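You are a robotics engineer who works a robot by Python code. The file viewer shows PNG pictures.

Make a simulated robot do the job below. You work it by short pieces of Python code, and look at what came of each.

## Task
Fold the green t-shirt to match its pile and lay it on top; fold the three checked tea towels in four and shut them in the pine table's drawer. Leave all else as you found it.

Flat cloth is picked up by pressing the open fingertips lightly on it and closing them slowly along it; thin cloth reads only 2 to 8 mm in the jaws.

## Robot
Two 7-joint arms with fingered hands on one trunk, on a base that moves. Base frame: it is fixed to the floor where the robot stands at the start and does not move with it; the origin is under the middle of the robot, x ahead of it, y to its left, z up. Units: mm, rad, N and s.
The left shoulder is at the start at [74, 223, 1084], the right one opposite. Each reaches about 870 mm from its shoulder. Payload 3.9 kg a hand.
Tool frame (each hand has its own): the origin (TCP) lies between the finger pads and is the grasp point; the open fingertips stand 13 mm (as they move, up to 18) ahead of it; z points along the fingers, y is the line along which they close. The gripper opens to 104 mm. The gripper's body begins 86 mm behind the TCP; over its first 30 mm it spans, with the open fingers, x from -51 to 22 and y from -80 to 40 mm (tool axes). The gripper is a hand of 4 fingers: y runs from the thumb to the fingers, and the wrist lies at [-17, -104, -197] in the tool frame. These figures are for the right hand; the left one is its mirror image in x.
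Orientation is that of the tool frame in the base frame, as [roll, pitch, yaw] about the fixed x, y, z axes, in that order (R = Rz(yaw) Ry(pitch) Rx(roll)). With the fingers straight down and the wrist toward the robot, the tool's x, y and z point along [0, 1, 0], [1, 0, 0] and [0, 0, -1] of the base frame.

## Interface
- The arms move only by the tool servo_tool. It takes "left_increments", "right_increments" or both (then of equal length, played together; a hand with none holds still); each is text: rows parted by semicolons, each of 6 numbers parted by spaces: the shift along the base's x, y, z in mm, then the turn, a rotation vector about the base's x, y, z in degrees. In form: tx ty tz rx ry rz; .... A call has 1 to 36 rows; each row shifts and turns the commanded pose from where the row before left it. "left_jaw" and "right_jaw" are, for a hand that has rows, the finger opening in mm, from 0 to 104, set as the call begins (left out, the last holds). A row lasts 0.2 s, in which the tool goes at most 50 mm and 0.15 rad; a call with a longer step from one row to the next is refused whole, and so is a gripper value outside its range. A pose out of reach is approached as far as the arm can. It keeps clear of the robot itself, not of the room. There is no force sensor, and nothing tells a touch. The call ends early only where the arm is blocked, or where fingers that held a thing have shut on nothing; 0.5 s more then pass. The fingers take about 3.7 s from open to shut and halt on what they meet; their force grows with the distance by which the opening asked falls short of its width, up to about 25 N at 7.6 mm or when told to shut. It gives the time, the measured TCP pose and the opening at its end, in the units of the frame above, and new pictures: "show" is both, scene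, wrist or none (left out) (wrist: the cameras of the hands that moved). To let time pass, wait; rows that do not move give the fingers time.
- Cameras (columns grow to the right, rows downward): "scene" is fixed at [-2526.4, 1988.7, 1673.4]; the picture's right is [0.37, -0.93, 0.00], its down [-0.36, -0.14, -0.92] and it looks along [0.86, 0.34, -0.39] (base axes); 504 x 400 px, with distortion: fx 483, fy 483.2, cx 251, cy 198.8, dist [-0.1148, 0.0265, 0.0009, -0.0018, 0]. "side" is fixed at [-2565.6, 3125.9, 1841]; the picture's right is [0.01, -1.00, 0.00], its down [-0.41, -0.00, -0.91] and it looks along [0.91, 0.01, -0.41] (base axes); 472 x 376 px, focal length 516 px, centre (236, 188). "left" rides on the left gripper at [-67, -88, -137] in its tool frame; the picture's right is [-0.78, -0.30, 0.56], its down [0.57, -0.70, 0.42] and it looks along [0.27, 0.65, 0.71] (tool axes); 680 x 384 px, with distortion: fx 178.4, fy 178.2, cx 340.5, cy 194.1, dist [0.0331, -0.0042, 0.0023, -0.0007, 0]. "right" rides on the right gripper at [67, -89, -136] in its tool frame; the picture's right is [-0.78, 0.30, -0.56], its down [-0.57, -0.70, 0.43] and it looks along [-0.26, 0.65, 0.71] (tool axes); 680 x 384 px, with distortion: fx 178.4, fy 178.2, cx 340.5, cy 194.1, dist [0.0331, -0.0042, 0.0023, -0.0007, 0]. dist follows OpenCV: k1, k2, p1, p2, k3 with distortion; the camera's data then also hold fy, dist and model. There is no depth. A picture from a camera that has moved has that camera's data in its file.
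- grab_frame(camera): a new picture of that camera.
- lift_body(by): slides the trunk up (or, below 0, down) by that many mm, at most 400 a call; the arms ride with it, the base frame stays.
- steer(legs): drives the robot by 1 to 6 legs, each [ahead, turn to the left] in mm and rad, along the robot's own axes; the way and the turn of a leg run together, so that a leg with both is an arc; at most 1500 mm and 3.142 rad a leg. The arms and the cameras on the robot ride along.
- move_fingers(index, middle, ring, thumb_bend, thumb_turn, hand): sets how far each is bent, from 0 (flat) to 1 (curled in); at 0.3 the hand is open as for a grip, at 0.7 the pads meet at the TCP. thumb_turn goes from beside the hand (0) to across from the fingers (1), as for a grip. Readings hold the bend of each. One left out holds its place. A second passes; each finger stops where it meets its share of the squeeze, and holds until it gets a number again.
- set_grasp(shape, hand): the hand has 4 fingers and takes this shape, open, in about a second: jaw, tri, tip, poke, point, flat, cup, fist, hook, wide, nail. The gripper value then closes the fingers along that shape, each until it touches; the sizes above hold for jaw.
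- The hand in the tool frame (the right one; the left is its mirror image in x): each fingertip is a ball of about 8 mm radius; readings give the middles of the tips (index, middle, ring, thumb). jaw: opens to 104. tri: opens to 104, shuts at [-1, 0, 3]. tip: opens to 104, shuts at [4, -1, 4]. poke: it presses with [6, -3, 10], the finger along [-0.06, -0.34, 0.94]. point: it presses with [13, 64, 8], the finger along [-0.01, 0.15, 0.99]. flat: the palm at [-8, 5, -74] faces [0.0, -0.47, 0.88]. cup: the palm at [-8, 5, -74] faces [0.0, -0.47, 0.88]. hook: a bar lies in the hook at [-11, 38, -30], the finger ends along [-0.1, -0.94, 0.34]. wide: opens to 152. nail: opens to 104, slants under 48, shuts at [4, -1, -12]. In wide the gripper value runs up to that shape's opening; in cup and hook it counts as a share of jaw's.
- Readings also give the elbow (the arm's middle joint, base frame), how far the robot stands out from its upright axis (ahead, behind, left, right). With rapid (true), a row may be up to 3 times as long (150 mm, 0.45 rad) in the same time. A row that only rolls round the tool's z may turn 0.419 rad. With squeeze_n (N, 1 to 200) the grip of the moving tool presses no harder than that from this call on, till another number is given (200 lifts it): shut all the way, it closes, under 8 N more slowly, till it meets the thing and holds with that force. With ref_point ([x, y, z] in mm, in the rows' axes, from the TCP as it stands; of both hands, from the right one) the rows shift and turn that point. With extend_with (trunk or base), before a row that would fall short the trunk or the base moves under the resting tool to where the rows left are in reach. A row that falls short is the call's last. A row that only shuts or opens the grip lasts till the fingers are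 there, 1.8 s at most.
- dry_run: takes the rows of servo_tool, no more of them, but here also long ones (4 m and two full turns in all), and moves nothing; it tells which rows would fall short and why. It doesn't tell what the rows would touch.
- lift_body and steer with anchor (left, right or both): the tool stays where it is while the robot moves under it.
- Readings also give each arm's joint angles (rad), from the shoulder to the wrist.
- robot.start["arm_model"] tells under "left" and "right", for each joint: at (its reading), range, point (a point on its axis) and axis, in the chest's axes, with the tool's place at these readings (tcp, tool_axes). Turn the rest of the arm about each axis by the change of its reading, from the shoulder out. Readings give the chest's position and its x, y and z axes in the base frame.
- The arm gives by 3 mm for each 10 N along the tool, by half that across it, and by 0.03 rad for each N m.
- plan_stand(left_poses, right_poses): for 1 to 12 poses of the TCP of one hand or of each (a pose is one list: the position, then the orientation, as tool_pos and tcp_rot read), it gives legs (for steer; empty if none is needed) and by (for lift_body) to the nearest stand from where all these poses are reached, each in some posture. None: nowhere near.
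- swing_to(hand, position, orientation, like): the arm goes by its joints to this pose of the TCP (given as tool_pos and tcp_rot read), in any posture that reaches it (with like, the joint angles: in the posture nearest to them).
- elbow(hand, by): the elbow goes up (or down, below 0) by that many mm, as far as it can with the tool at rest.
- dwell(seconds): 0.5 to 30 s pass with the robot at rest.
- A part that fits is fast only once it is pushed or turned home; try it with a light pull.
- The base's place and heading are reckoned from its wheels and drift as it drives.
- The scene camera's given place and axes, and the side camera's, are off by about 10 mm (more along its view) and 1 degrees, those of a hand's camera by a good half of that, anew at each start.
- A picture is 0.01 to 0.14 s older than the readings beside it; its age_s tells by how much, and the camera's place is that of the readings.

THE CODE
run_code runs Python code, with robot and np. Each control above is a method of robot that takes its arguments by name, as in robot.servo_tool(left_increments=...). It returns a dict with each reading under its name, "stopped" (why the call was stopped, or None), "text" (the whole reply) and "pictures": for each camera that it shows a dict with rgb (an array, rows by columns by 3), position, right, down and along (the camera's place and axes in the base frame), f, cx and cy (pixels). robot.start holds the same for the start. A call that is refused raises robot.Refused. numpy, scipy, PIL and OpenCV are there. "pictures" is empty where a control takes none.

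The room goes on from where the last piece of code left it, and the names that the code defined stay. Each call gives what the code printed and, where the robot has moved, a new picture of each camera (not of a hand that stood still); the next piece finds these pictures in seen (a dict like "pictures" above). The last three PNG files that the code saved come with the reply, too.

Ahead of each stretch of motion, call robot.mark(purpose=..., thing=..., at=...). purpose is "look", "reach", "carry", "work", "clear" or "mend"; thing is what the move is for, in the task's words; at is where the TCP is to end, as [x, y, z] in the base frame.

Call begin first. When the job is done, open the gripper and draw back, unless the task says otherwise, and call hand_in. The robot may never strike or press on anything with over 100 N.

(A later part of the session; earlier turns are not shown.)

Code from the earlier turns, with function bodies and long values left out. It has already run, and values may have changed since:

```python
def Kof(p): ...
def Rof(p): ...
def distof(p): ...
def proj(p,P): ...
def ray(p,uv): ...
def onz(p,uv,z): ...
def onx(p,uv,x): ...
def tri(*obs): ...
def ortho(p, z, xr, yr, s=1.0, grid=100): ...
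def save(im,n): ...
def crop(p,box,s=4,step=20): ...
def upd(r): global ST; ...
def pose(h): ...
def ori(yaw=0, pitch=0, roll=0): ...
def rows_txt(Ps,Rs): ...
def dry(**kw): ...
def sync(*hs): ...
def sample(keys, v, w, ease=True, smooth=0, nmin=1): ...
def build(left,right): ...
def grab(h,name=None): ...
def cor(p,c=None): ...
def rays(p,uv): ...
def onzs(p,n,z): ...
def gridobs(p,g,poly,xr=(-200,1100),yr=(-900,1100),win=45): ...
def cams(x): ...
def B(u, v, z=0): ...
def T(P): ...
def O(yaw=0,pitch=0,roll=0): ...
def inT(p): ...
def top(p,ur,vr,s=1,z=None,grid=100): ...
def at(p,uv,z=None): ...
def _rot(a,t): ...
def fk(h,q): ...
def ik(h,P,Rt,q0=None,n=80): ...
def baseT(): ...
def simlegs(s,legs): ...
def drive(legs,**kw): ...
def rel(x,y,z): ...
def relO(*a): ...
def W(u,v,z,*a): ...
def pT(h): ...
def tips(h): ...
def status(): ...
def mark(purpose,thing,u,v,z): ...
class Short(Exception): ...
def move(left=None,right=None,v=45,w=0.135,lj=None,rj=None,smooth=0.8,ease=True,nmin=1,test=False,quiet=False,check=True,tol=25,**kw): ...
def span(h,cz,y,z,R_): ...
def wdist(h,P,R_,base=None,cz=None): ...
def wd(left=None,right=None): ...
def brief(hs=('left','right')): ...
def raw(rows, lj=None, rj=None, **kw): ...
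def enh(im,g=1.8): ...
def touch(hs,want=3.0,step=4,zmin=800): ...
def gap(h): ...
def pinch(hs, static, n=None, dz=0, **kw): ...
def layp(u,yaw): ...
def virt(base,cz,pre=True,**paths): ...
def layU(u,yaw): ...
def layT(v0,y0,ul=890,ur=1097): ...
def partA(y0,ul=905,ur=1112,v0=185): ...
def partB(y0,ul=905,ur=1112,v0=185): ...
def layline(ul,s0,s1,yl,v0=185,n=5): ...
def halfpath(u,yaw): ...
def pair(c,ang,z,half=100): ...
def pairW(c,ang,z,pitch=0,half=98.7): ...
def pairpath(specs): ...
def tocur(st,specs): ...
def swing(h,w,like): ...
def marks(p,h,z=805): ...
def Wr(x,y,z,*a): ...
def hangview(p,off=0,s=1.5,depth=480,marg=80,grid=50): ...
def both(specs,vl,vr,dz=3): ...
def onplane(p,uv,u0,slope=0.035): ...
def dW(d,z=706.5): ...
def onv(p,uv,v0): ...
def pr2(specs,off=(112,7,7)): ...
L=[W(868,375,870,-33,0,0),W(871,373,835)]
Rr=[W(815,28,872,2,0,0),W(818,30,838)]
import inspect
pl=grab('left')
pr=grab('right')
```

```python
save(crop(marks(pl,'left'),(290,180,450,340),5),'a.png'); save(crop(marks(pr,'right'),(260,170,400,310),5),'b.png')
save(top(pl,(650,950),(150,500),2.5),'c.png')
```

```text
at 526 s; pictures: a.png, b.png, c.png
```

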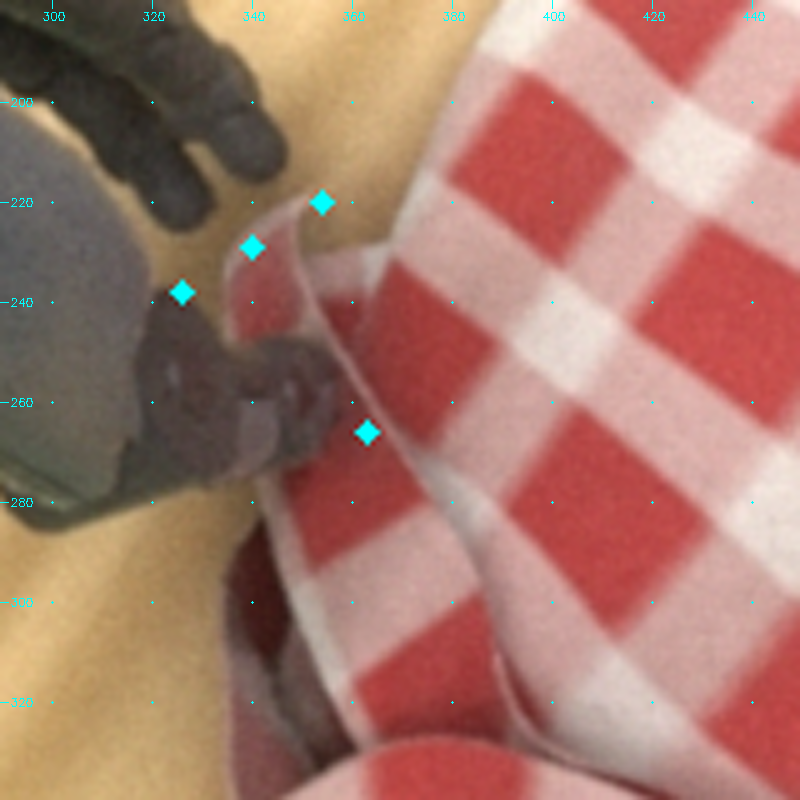

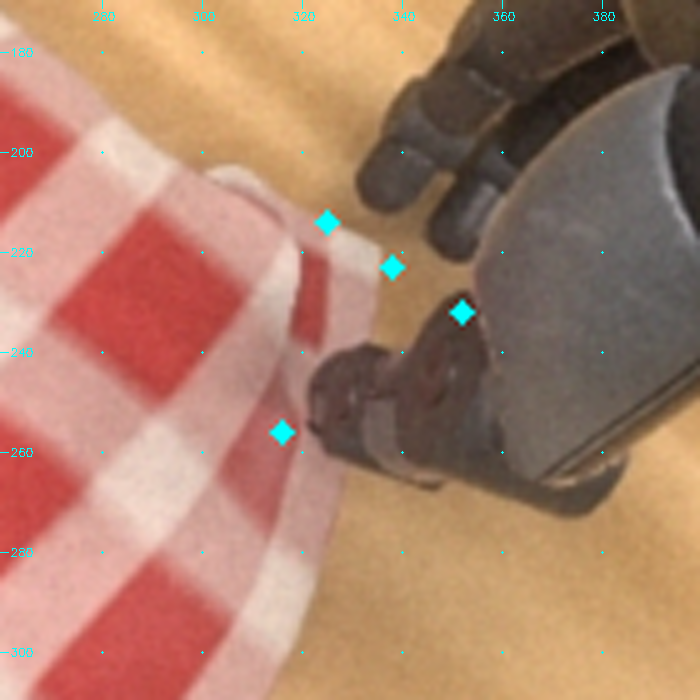

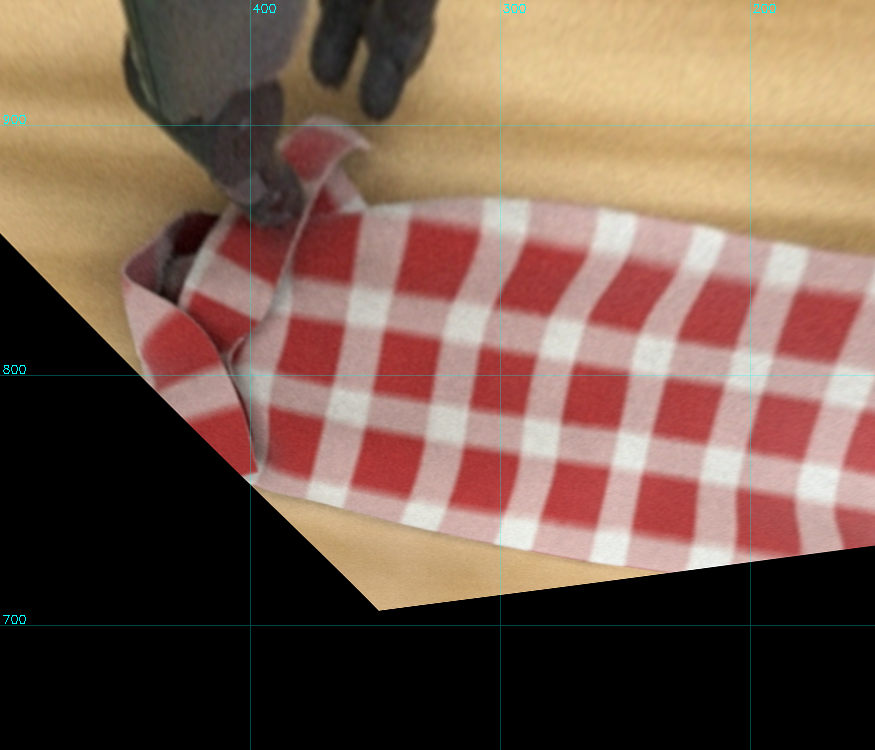

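```python
mark('mend','red checked tea towel',816,33,818)
move(left=[W(872,374,824)],right=[W(816,33,827)],v=15)
r=touch(['left','right'],want=3)
brief()
pl=grab('left'); pr=grab('right')
save(crop(pl,(290,170,450,330),5),'a.png'); save(crop(pr,(260,170,400,310),5),'b.png')
```

```text
L T [871.7 374.4 824.8] err [-0.3  0.4  0.8] rerr 0.0 w 32.2 elb [ 447.  391. 1056.] q [0.78, 0.58, -0.32, 0.9, 1.07, -1.04, -0.6]
   tips [[-9.3, 23.1, 4.4], [10.9, 23.6, 4.3], [32.5, 23.7, -0.5], [0.8, -24.4, 3.2]]
R T [816.2  32.5 826.9] err [ 0.2 -0.5 -0.1] rerr 0.1 w 30.4 elb [ 460. -231. 1033.] q [0.84, 0.4, -1.03, 1.35, 0.36, -1.15, 1.09]
   tips [[9.4, 23.3, 4.5], [-11.1, 23.5, 4.0], [-31.5, 24.0, 0.6], [-0.1, -23.9, 3.5]]
t 526.7 baseT [145.3  44.1] 0.3 chest z 1199.5
L cmd z 812.0 err [-0.4 -0.2  3.9] rot [ 0.2 -0.1 -0. ] w 32.5 tips [[-9.3, 23.1, 4.4], [10.9, 23.6, 4.3], [32.5, 23.7, -0.5], [0.3, -24.7, 2.5]] [0.58, 0.58, 0.58, 0.57, 1.0]
R cmd z 817.0 err [-0.3 -0.2  3.8] rot [ 0.2 -0.  -0. ] w 28.7 tips [[9.4, 23.3, 4.5], [-11.1, 23.5, 4.0], [-31.5, 24.0, 0.6], [-0.1, -23.9, 3.5]] [0.58, 0.58, 0.58, 0.59, 1.0]
L cmd z 812.0 err [-0.4 -0.2  3.9] rot [ 0.2 -0.1 -0. ] w 32.5 tips [[-9.3, 23.1, 4.4], [10.9, 23.6, 4.3], [32.5, 23.7, -0.5], [0.3, -24.7, 2.5]] [0.58, 0.58, 0.58, 0.57, 1.0]
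R cmd z 817.0 err [-0.3 -0.2  3.8] rot [ 0.2 -0.  -0. ] w 28.7 tips [[9.4, 23.3, 4.5], [-11.1, 23.5, 4.0], [-31.5, 24.0, 0.6], [-0.1, -23.9, 3.5]] [0.58, 0.58, 0.58, 0.59, 1.0]
at 529 s; pictures: scene, right, left, side, a.png, b.png
```

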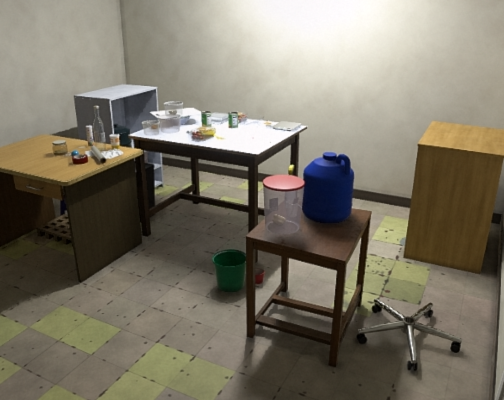

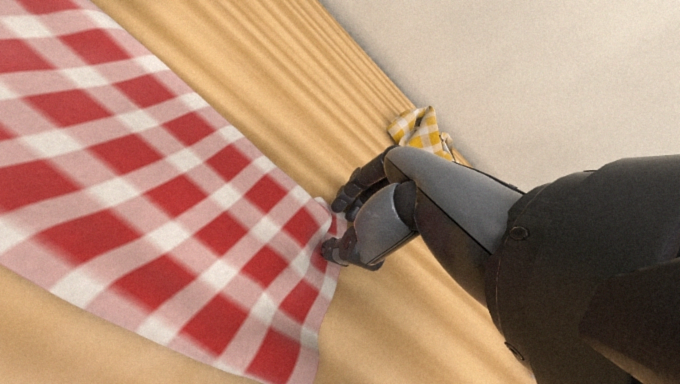

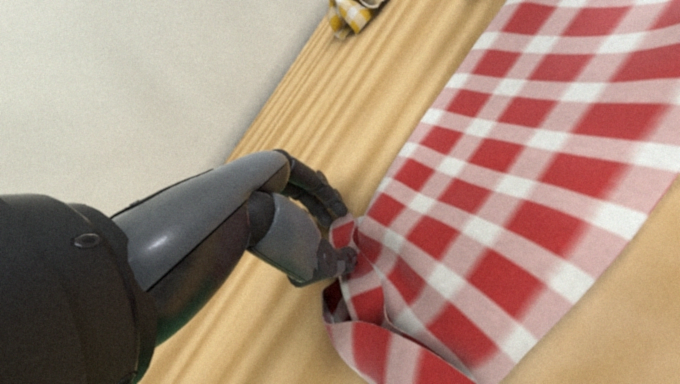

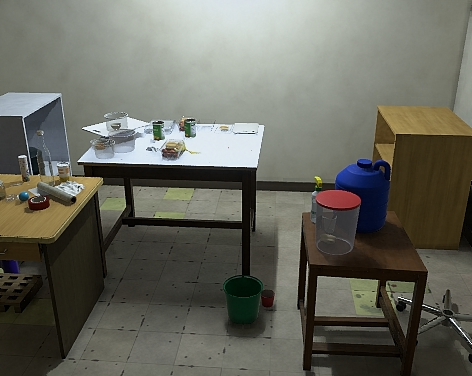

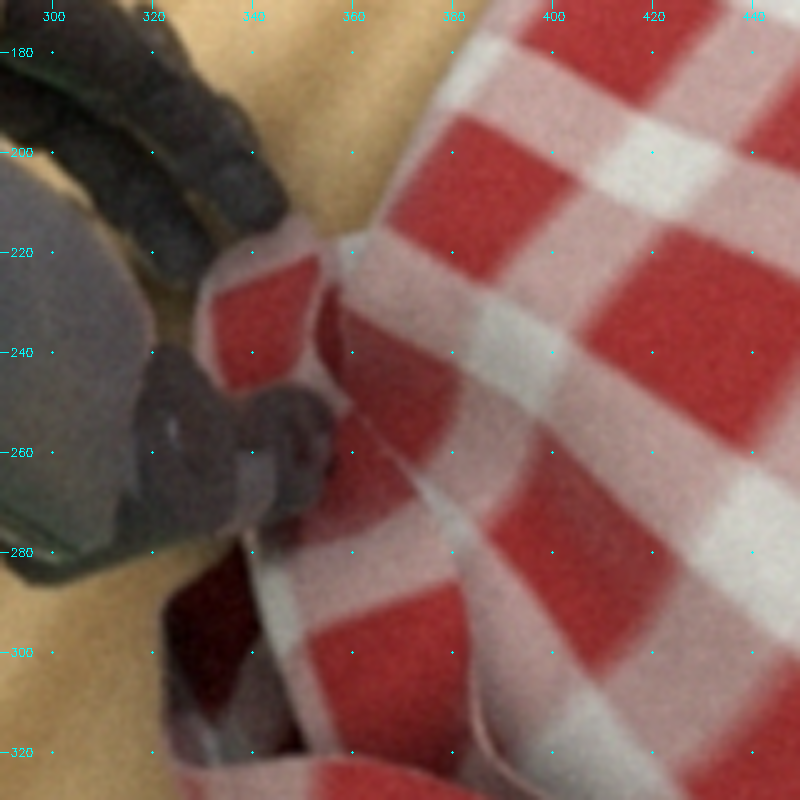

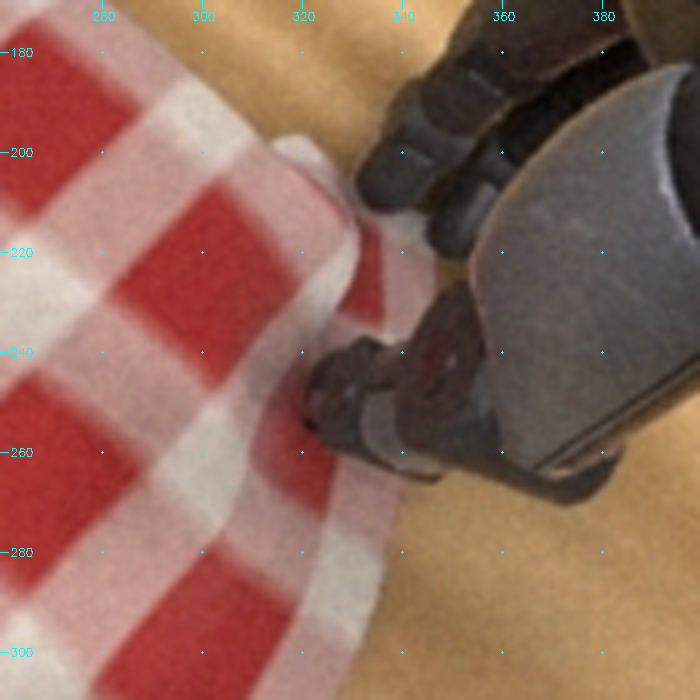

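```python
r=pinch(['left','right'],static='thumb')
brief(); print(gap('left'),gap('right'))
raw({'left':[(0,0,8),(0,0,12),(0,2,18),(0,3,22)],'right':[(0,0,8),(0,0,12),(0,0,18),(0,0,22)]})
brief(); print(gap('left'),gap('right'))
pl=grab('left'); pr=grab('right')
save(crop(pl,(280,150,520,384),3.5),'a.png'); save(crop(pr,(180,150,420,384),3.5),'b.png')
```

```text
L cmd z 812.0 err [ 0.  -1.   4.6] rot [-0.  -0.2 -0. ] w 0.0 tips [[-7.2, -1.7, 1.1], [11.0, 5.8, 4.5], [29.0, -0.4, -0.2], [0.5, -7.0, 2.4]] [0.71, 0.7, 0.72, 0.7, 1.0]
R cmd z 817.0 err [-0.7  0.3  4.3] rot [ 0.2 -0.1 -0. ] w 0.0 tips [[6.7, 5.5, 4.6], [-10.7, 6.2, 4.6], [-29.4, -0.6, 0.7], [0.4, -9.3, 3.9]] [0.67, 0.7, 0.72, 0.7, 1.0]
gap {'left': (5.3, 12.8), 'right': (14.8, 15.5)}
L cmd z 812.0 err [ 0.  -1.   4.6] rot [-0.  -0.2 -0. ] w 0.0 tips [[-7.2, -1.7, 1.1], [11.0, 5.8, 4.5], [29.0, -0.4, -0.2], [0.5, -7.0, 2.4]] [0.71, 0.7, 0.72, 0.7, 1.0]
R cmd z 817.0 err [-0.7  0.3  4.3] rot [ 0.2 -0.1 -0. ] w 0.0 tips [[6.7, 5.5, 4.6], [-10.7, 6.2, 4.6], [-29.4, -0.6, 0.7], [0.4, -9.3, 3.9]] [0.67, 0.7, 0.72, 0.7, 1.0]
(5.3, 12.8) (14.8, 15.5)
L cmd z 872.0 err [0.3 0.7 0.7] rot [ 0.   0.  -0.1] w 0.0 tips [[-6.2, -3.2, 2.1], [11.0, 5.8, 4.5], [29.0, -0.4, -0.2], [3.2, -6.1, 2.3]] [0.72, 0.7, 0.72, 0.7, 1.0]
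R cmd z 877.0 err [ 0.  -0.4  0.1] rot [0.1 0.1 0.1] w 0.0 tips [[6.7, 5.5, 4.6], [-10.6, 5.4, 5.0], [-29.4, -0.6, 0.7], [-1.9, -7.9, 2.9]] [0.67, 0.7, 0.72, 0.7, 1.0]
(2.9, 11.9) (13.4, 13.3)
at 532 s; pictures: scene, right, left, side, a.png, b.png
```

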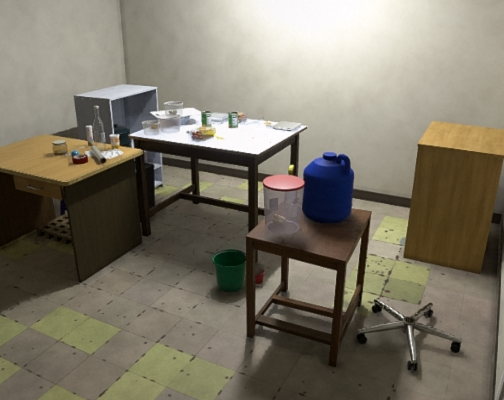

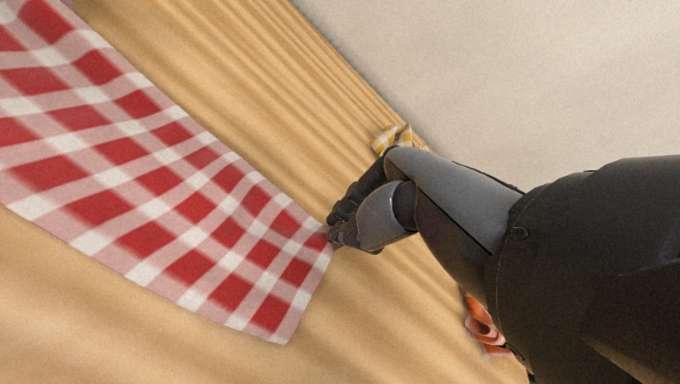

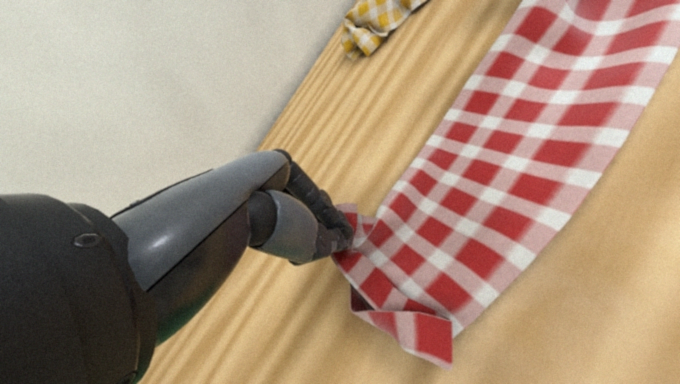

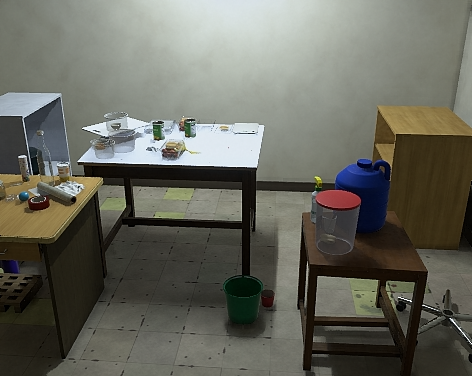

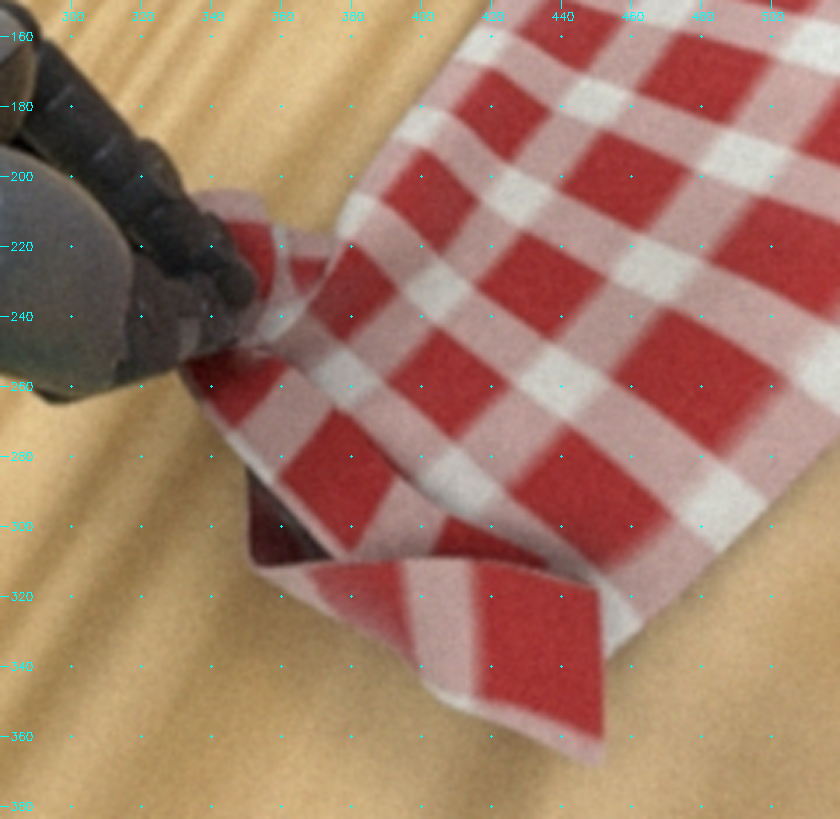

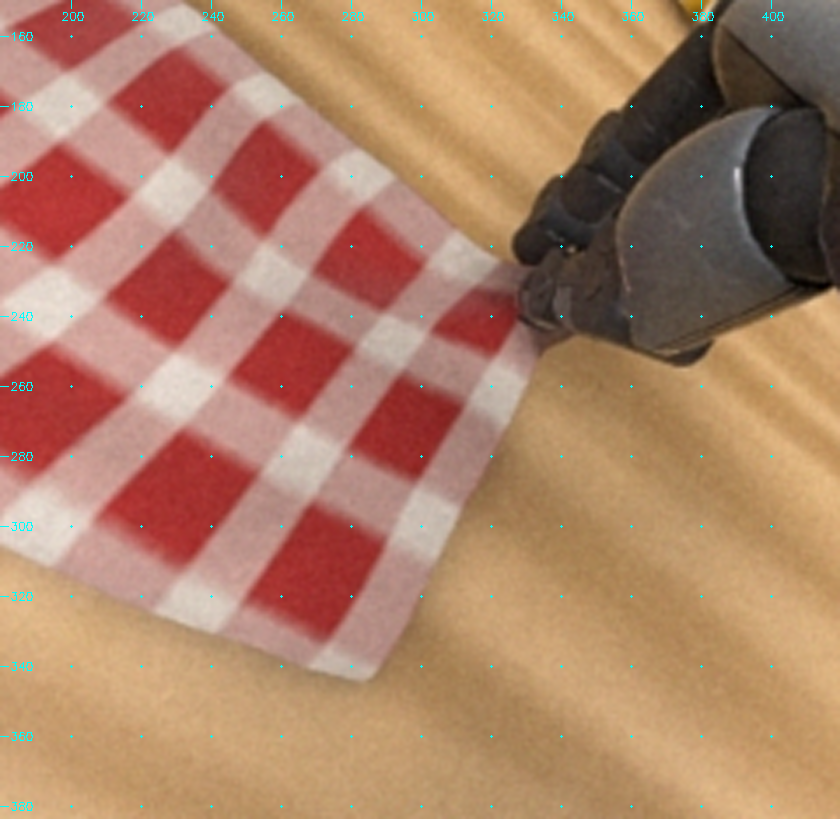

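```python
mark('mend','red checked tea towel',850,245,1190)
L=[W(866,385,960,-22,0),W(855,345,1090,-8,10),W(850,245,1190,0,20)]
R=[W(820,15,960,2,0),W(835,-55,1090,0,10),W(850,-165,1190,0,20)]
print(move(left=L,right=R,test=True))
r=move(left=L,right=R,v=40)
brief(); print(gap('left'),gap('right'))
pl=grab('left'); pr=grab('right')
save(hangview(pl),'a.png'); save(hangview(pr),'b.png')
```

```text
11 rows: every row is in reach
True
L T [ 849.8  244.5 1190.6] err [-0.2 -0.5  0.6] rerr 0.4 w 0.0 elb [ 468.  397. 1100.] q [0.93, 0.65, -0.33, 1.76, 0.46, -1.5, 0.62]
   tips [[-6.2, -3.2, 2.1], [10.7, 6.8, 5.3], [29.0, -0.4, -0.2], [3.2, -6.1, 2.3]]
R T [ 849.9 -165.  1189.6] err [-0.1 -0.  -0.4] rerr 0.4 w 0.0 elb [ 451. -357. 1144.] q [0.96, 0.92, -0.49, 1.81, 0.66, -1.37, 0.77]
   tips [[6.7, 5.5, 4.6], [-10.6, 5.4, 5.0], [-29.4, -0.6, 0.7], [-1.9, -7.9, 2.9]]
t 535.1 baseT [145.3  44.1] 0.3 chest z 1199.9
L cmd z 1190.0 err [-0.2 -0.5  0.6] rot [-0.3  0.2 -0. ] w 0.0 tips [[-6.2, -3.2, 2.1], [10.7, 6.8, 5.3], [29.0, -0.4, -0.2], [3.2, -6.1, 2.3]] [0.72, 0.69, 0.72, 0.7, 1.0]
R cmd z 1190.0 err [-0.1 -0.  -0.4] rot [0.1 0.2 0.3] w 0.0 tips [[6.7, 5.5, 4.6], [-10.6, 5.4, 5.0], [-29.4, -0.6, 0.7], [-1.9, -7.9, 2.9]] [0.68, 0.7, 0.72, 0.7, 1.0]
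(2.9, 12.9) (13.4, 13.3)
at 535 s; pictures: scene, right, left, side, a.png, b.png
```

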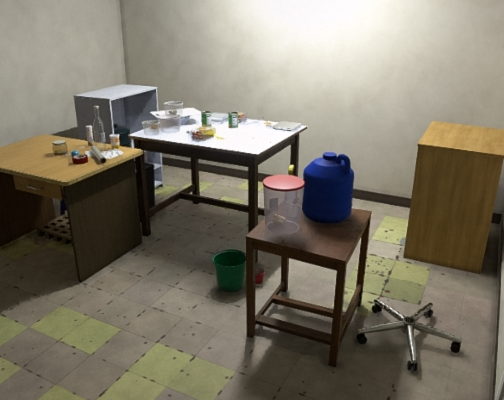

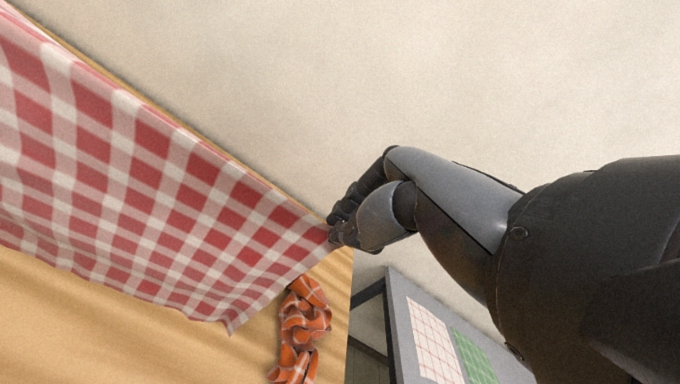

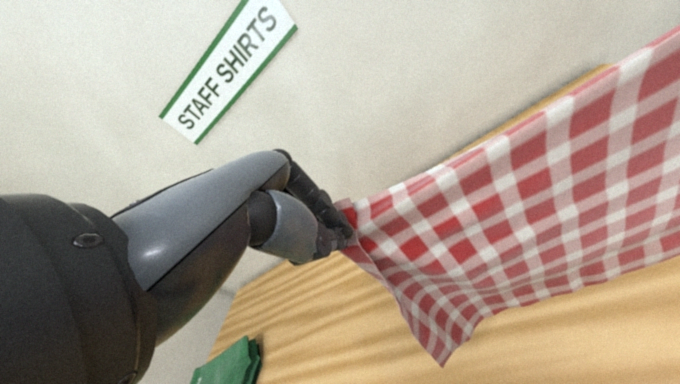

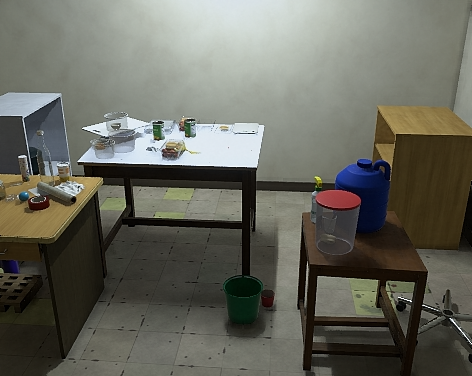

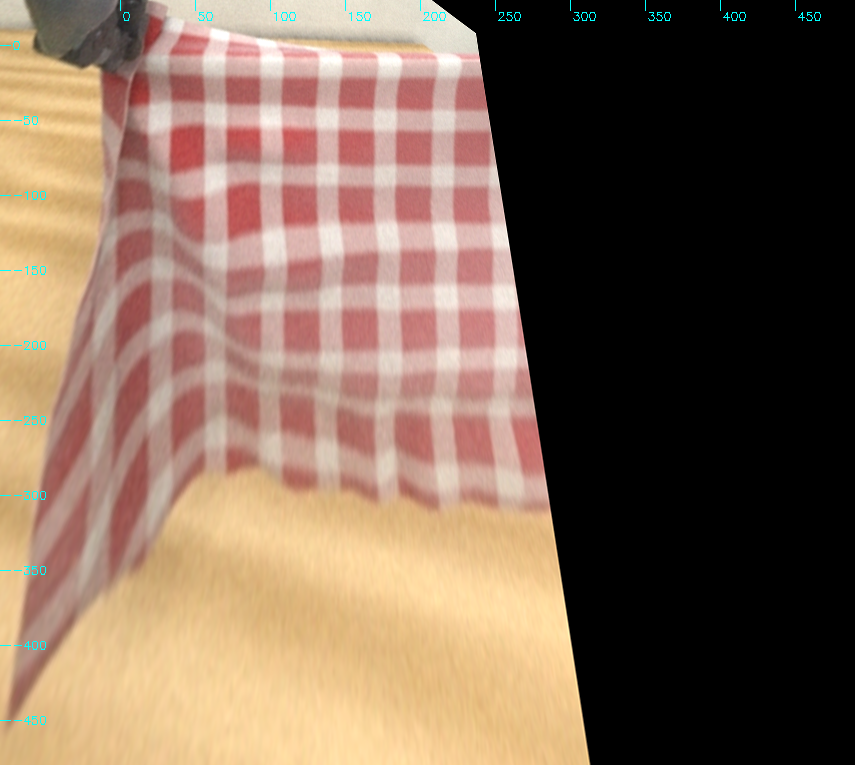

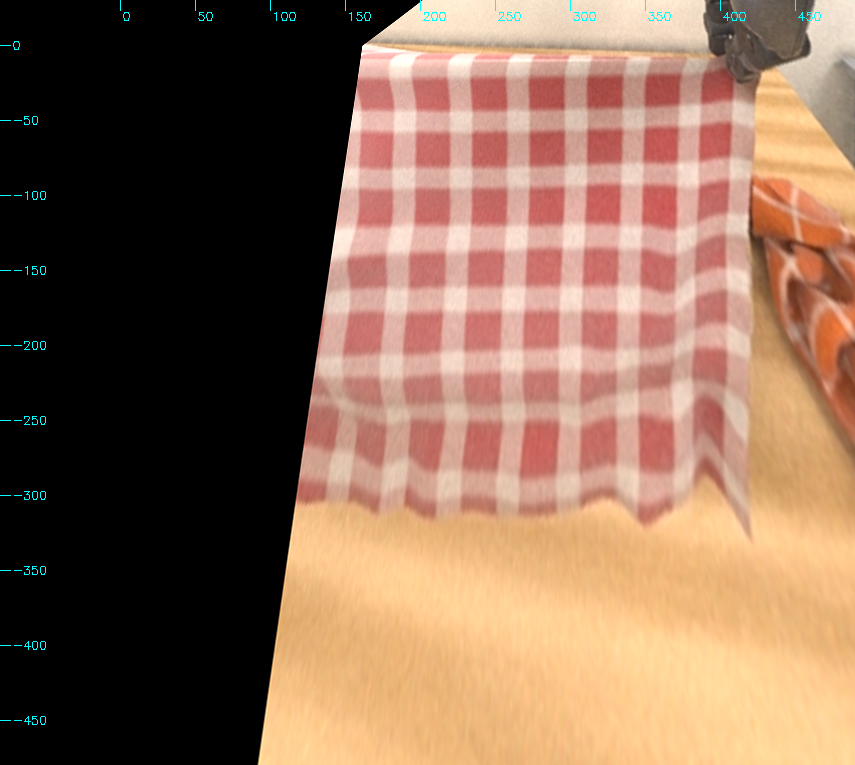

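```python
save(crop(pl,(300,170,480,380),4.5),'a.png'); save(crop(pr,(200,170,380,350),4.5),'b.png')
```

```text
at 535 s; pictures: a.png, b.png
```

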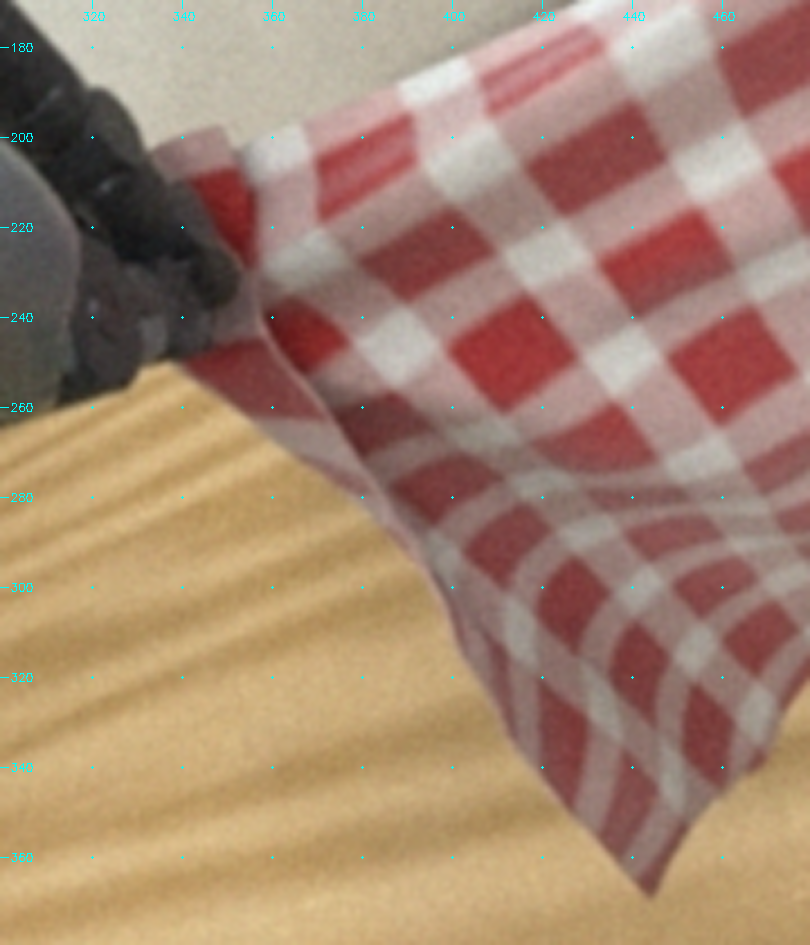

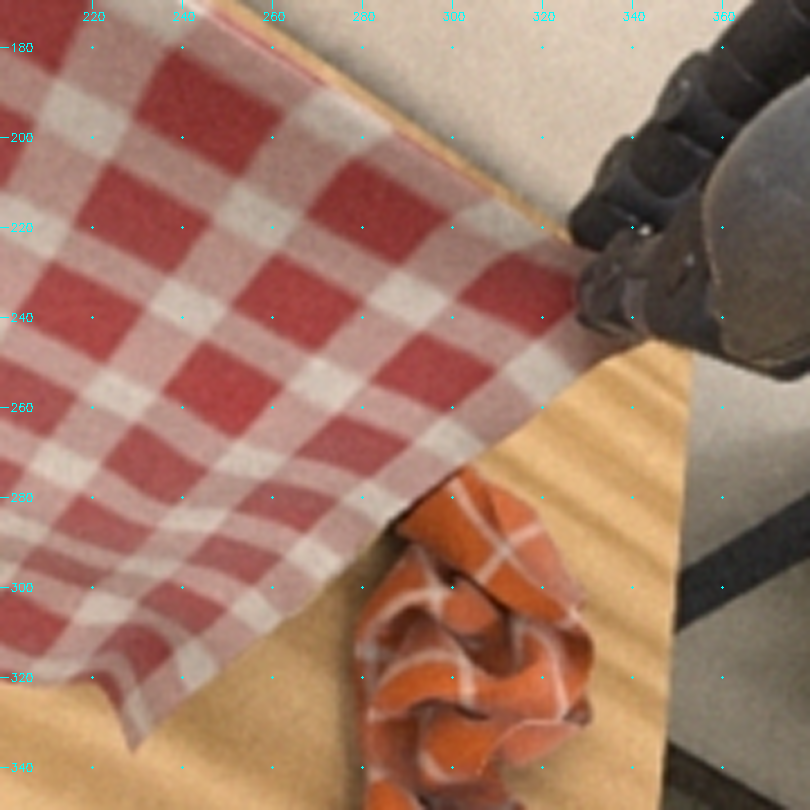

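```python
print('corner', at(pl,(444,368),z=888), 'right corner', at(pr,(229,336),z=885))
mark('work','red checked tea towel',605,245,915)
sp=[(872,1128,20),(840,1085,22),(727,997,26),(632,925,30),(607,915,30)]
L=[W(u,246,z,-20,p) for u,z,p in sp]; R=[W(u,-167,z+2,0,p) for u,z,p in sp]
if move(left=L,right=R,test=True):
    r=move(left=L,right=R,v=30)
brief(); print(gap('left'),gap('right'))
pl=grab('left'); pr=grab('right')
save(top(pl,(580,950),(-100,350),2),'a.png'); save(top(pr,(580,950),(-280,170),2),'b.png')
```

```text
corner [817.7 280.6 888. ] right corner [ 843.5 -171.3  885. ]
12 rows: every row is in reach
L T [607.8 245.5 915.5] err [ 0.8 -0.5  0.5] rerr 0.4 w 0.0 elb [104. 415. 971.] q [-0.47, 0.57, -0.26, 2.46, 0.22, -0.64, 0.21]
   tips [[-6.2, -3.2, 2.1], [10.3, 7.6, 5.4], [29.0, -0.4, -0.2], [3.4, -6.3, 2.9]]
R T [ 607.3 -167.2  916.5] err [ 0.3 -0.2 -0.5] rerr 0.2 w 0.0 elb [ 152. -403. 1029.] q [-0.37, 0.96, -0.5, 2.4, -0.56, -0.85, 1.3]
   tips [[6.7, 5.5, 4.6], [-10.6, 5.4, 5.0], [-29.4, -0.6, 0.7], [-1.9, -7.9, 2.9]]
t 538.8 baseT [145.3  44.1] 0.3 chest z 1199.4
L cmd z 915.0 err [ 0.8 -0.5  0.5] rot [-0.3 -0.1  0.2] w 0.0 tips [[-6.2, -3.2, 2.1], [10.3, 7.6, 5.4], [29.0, -0.4, -0.2], [3.4, -6.3, 2.9]] [0.72, 0.69, 0.72, 0.7, 1.0]
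R cmd z 917.0 err [ 0.3 -0.2 -0.5] rot [-0.2 -0.1 -0. ] w 0.0 tips [[6.7, 5.5, 4.6], [-10.6, 5.4, 5.0], [-29.4, -0.6, 0.7], [-1.9, -7.9, 2.9]] [0.68, 0.7, 0.72, 0.7, 1.0]
(3.1, 13.9) (13.4, 13.3)
at 539 s; pictures: scene, right, left, side, a.png, b.png
```

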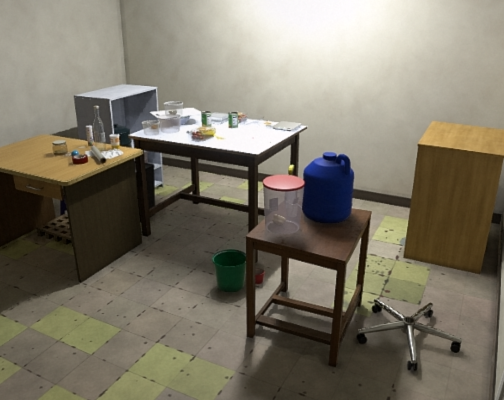

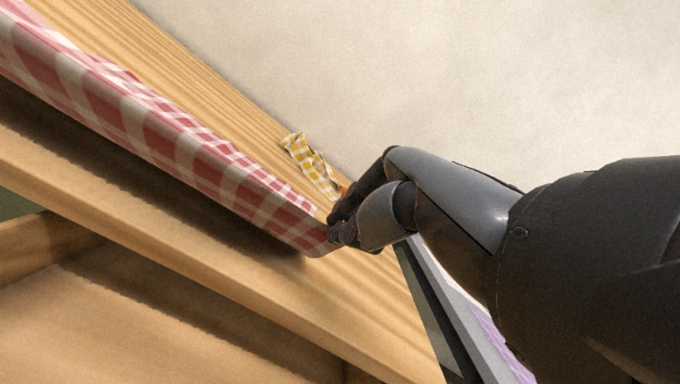

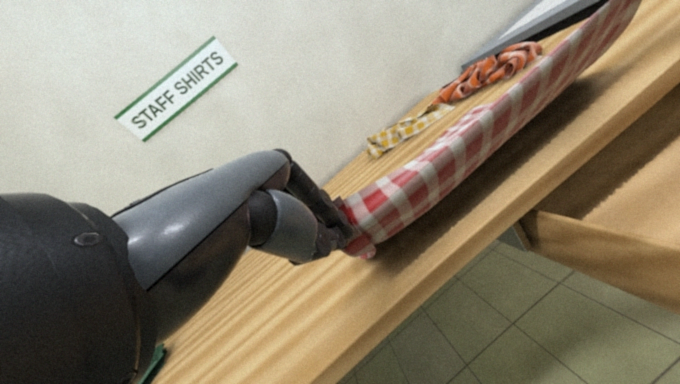

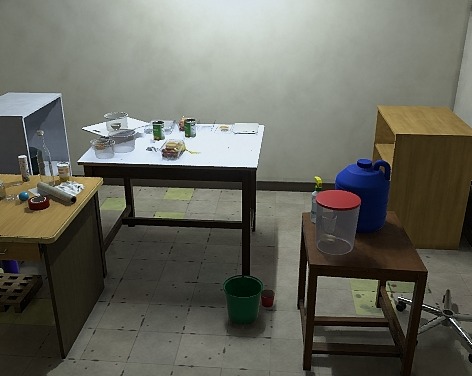

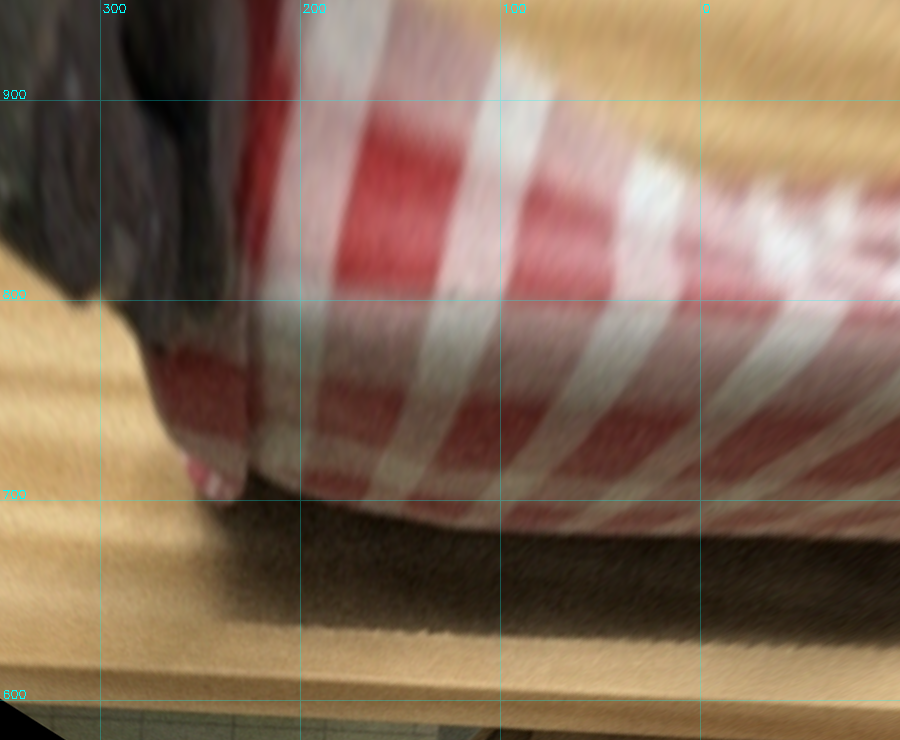

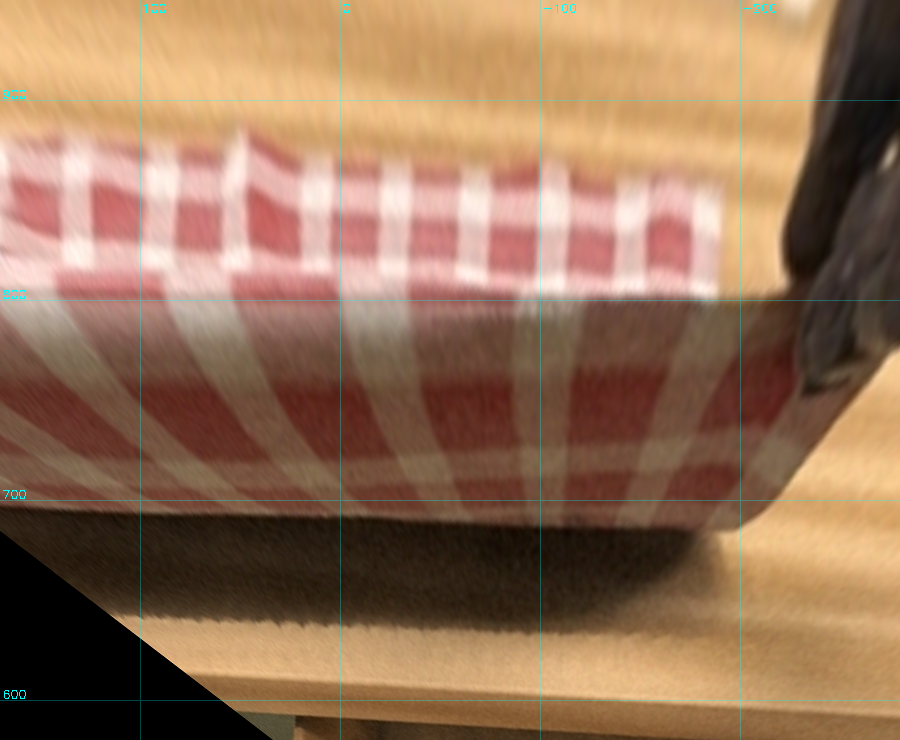

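```python
mark('work','red checked tea towel',680,245,932)
sp=[(640,928,16),(680,934,4)]
L=[W(u,246,z,-20,p) for u,z,p in sp]; R=[W(u,-167,z+2,0,p) for u,z,p in sp]
if move(left=L,right=R,test=True):
    r=move(left=L,right=R,v=25)
brief(); print(gap('left'),gap('right'))
pl=grab('left'); pr=grab('right')
save(top(pl,(580,950),(-100,350),2),'a.png'); save(top(pr,(580,950),(-280,170),2),'b.png')
```

```text
5 rows: every row is in reach
L T [679.5 245.3 934.5] err [-0.5 -0.7  0.5] rerr 0.4 w 0.0 elb [289. 449. 982.] q [0.16, 0.7, -0.3, 2.23, 0.56, -1.34, 0.36]
   tips [[-6.2, -3.2, 2.1], [10.3, 7.6, 5.4], [29.0, -0.4, -0.2], [4.4, -4.9, 2.3]]
R T [ 679.5 -167.8  935.9] err [-0.5 -0.8 -0.1] rerr 0.4 w 0.0 elb [ 306. -413. 1054.] q [0.25, 1.04, -0.52, 2.28, 0.44, -1.31, 0.98]
   tips [[6.7, 5.5, 4.6], [-11.0, 5.8, 5.1], [-29.4, -0.6, 0.7], [-1.9, -7.9, 2.9]]
t 540.3 baseT [145.3  44.1] 0.3 chest z 1199.6
L cmd z 934.0 err [-0.5 -0.7  0.5] rot [-0.2 -0.1  0.3] w 0.0 tips [[-6.2, -3.2, 2.1], [10.3, 7.6, 5.4], [29.0, -0.4, -0.2], [4.4, -4.9, 2.3]] [0.72, 0.69, 0.72, 0.7, 1.0]
R cmd z 936.0 err [-0.5 -0.8 -0.1] rot [-0.1 -0.1  0.3] w 0.0 tips [[6.7, 5.5, 4.6], [-11.0, 5.8, 5.1], [-29.4, -0.6, 0.7], [-1.9, -7.9, 2.9]] [0.67, 0.7, 0.72, 0.7, 1.0]
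(1.7, 12.5) (13.4, 13.7)
at 540 s; pictures: scene, right, left, side, a.png, b.png
```

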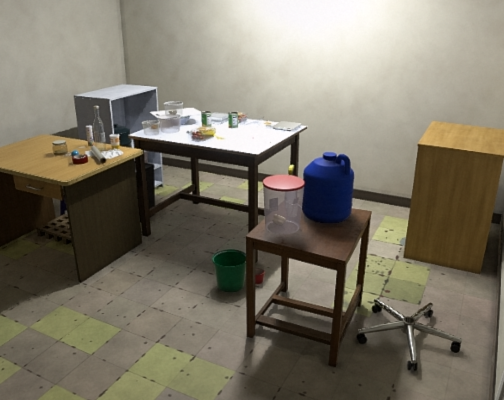

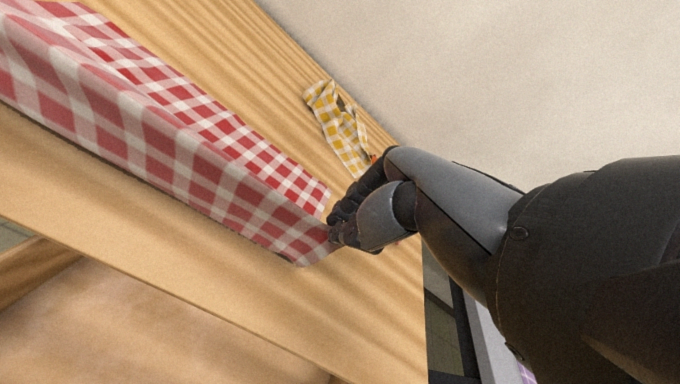

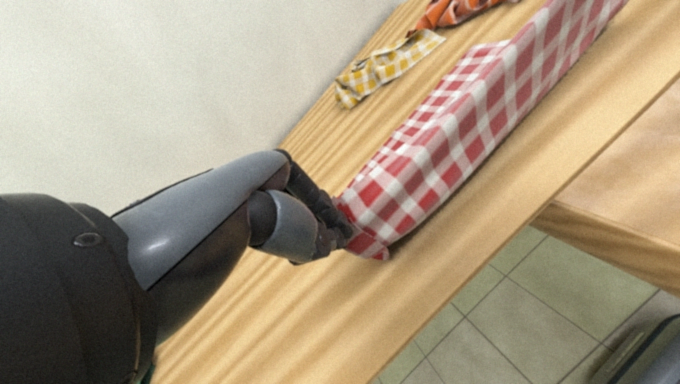

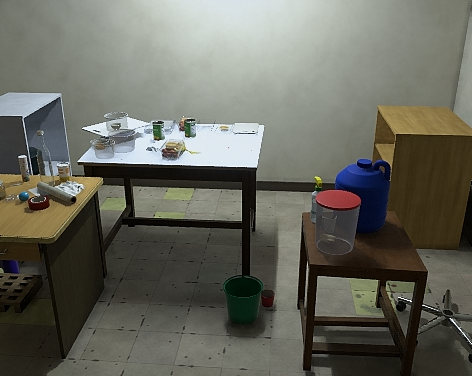

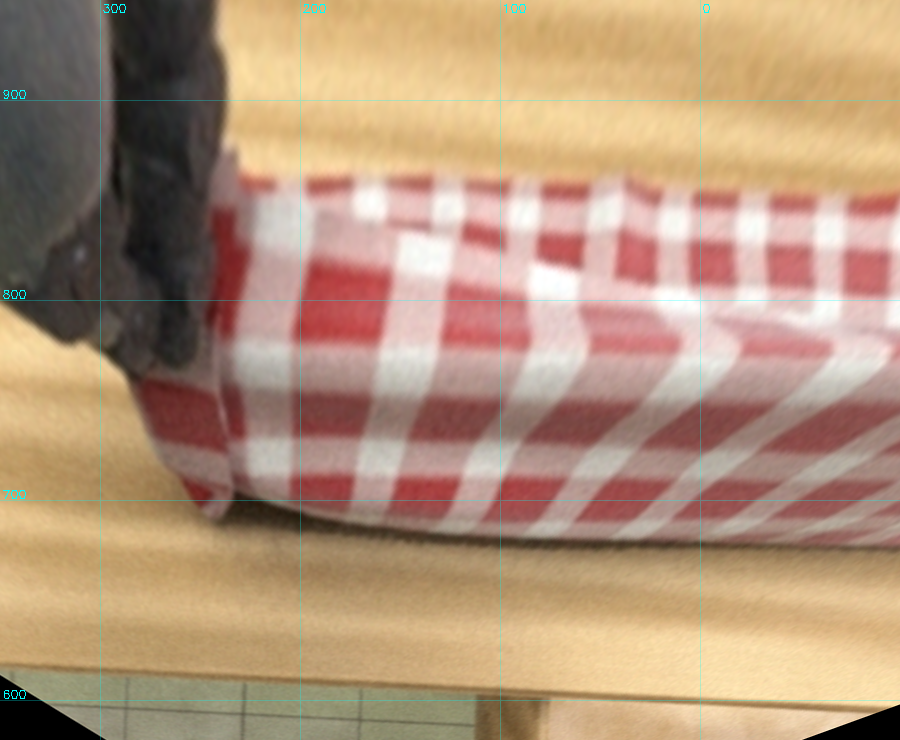

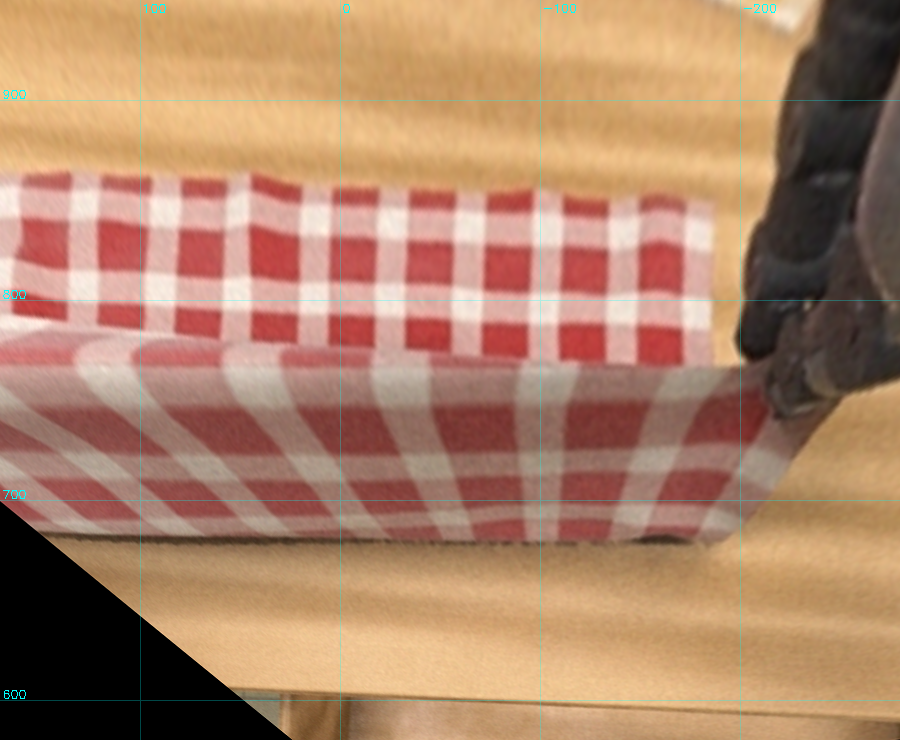

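```python
mark('work','red checked tea towel',830,245,822)
sp=[(745,908,10),(800,872,18),(834,852,24),(826,835,24),(818,825,24)]
L=[W(u+10,247,z-3,-20,p) for u,z,p in sp]; R=[W(u,-168,z+2,0,p) for u,z,p in sp]
if move(left=L,right=R,test=True):
    r=move(left=L,right=R,v=[28,25,18,10,8])
brief(); print(gap('left'),gap('right'))
pl=grab('left'); pr=grab('right')
save(top(pl,(620,920),(-50,350),2.2),'a.png'); save(top(pr,(620,920),(-260,140),2.2),'b.png')
```

```text
7 rows: every row is in reach
L T [828.2 246.2 823.2] err [ 0.2 -0.8  1.2] rerr 0.2 w 0.0 elb [326. 392. 958.] q [0.28, 0.5, -0.4, 1.56, 0.46, -0.57, 0.13]
   tips [[-6.2, -3.2, 2.1], [10.3, 7.6, 5.4], [29.0, -0.4, -0.2], [4.4, -4.9, 2.3]]
R T [ 817.7 -168.7  827.2] err [-0.3 -0.7  0.2] rerr 0.3 w 0.0 elb [ 331. -338.  984.] q [0.31, 0.69, -0.67, 1.6, -0.19, -0.68, 1.13]
   tips [[6.7, 5.5, 4.6], [-11.2, 5.2, 5.0], [-29.4, -0.6, 0.7], [-1.9, -7.9, 2.9]]
t 543.4 baseT [145.3  44.1] 0.3 chest z 1199.3
L cmd z 822.0 err [ 0.2 -0.8  1.2] rot [-0.1  0.1 -0.1] w 0.0 tips [[-6.2, -3.2, 2.1], [10.3, 7.6, 5.4], [29.0, -0.4, -0.2], [4.4, -4.9, 2.3]] [0.72, 0.69, 0.72, 0.7, 1.0]
R cmd z 827.0 err [-0.3 -0.7  0.2] rot [ 0.2 -0.1  0.3] w 0.0 tips [[6.7, 5.5, 4.6], [-11.2, 5.2, 5.0], [-29.4, -0.6, 0.7], [-1.9, -7.9, 2.9]] [0.68, 0.7, 0.72, 0.7, 1.0]
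(1.7, 12.5) (13.4, 13.1)
at 543 s; pictures: scene, right, left, side, a.png, b.png
```

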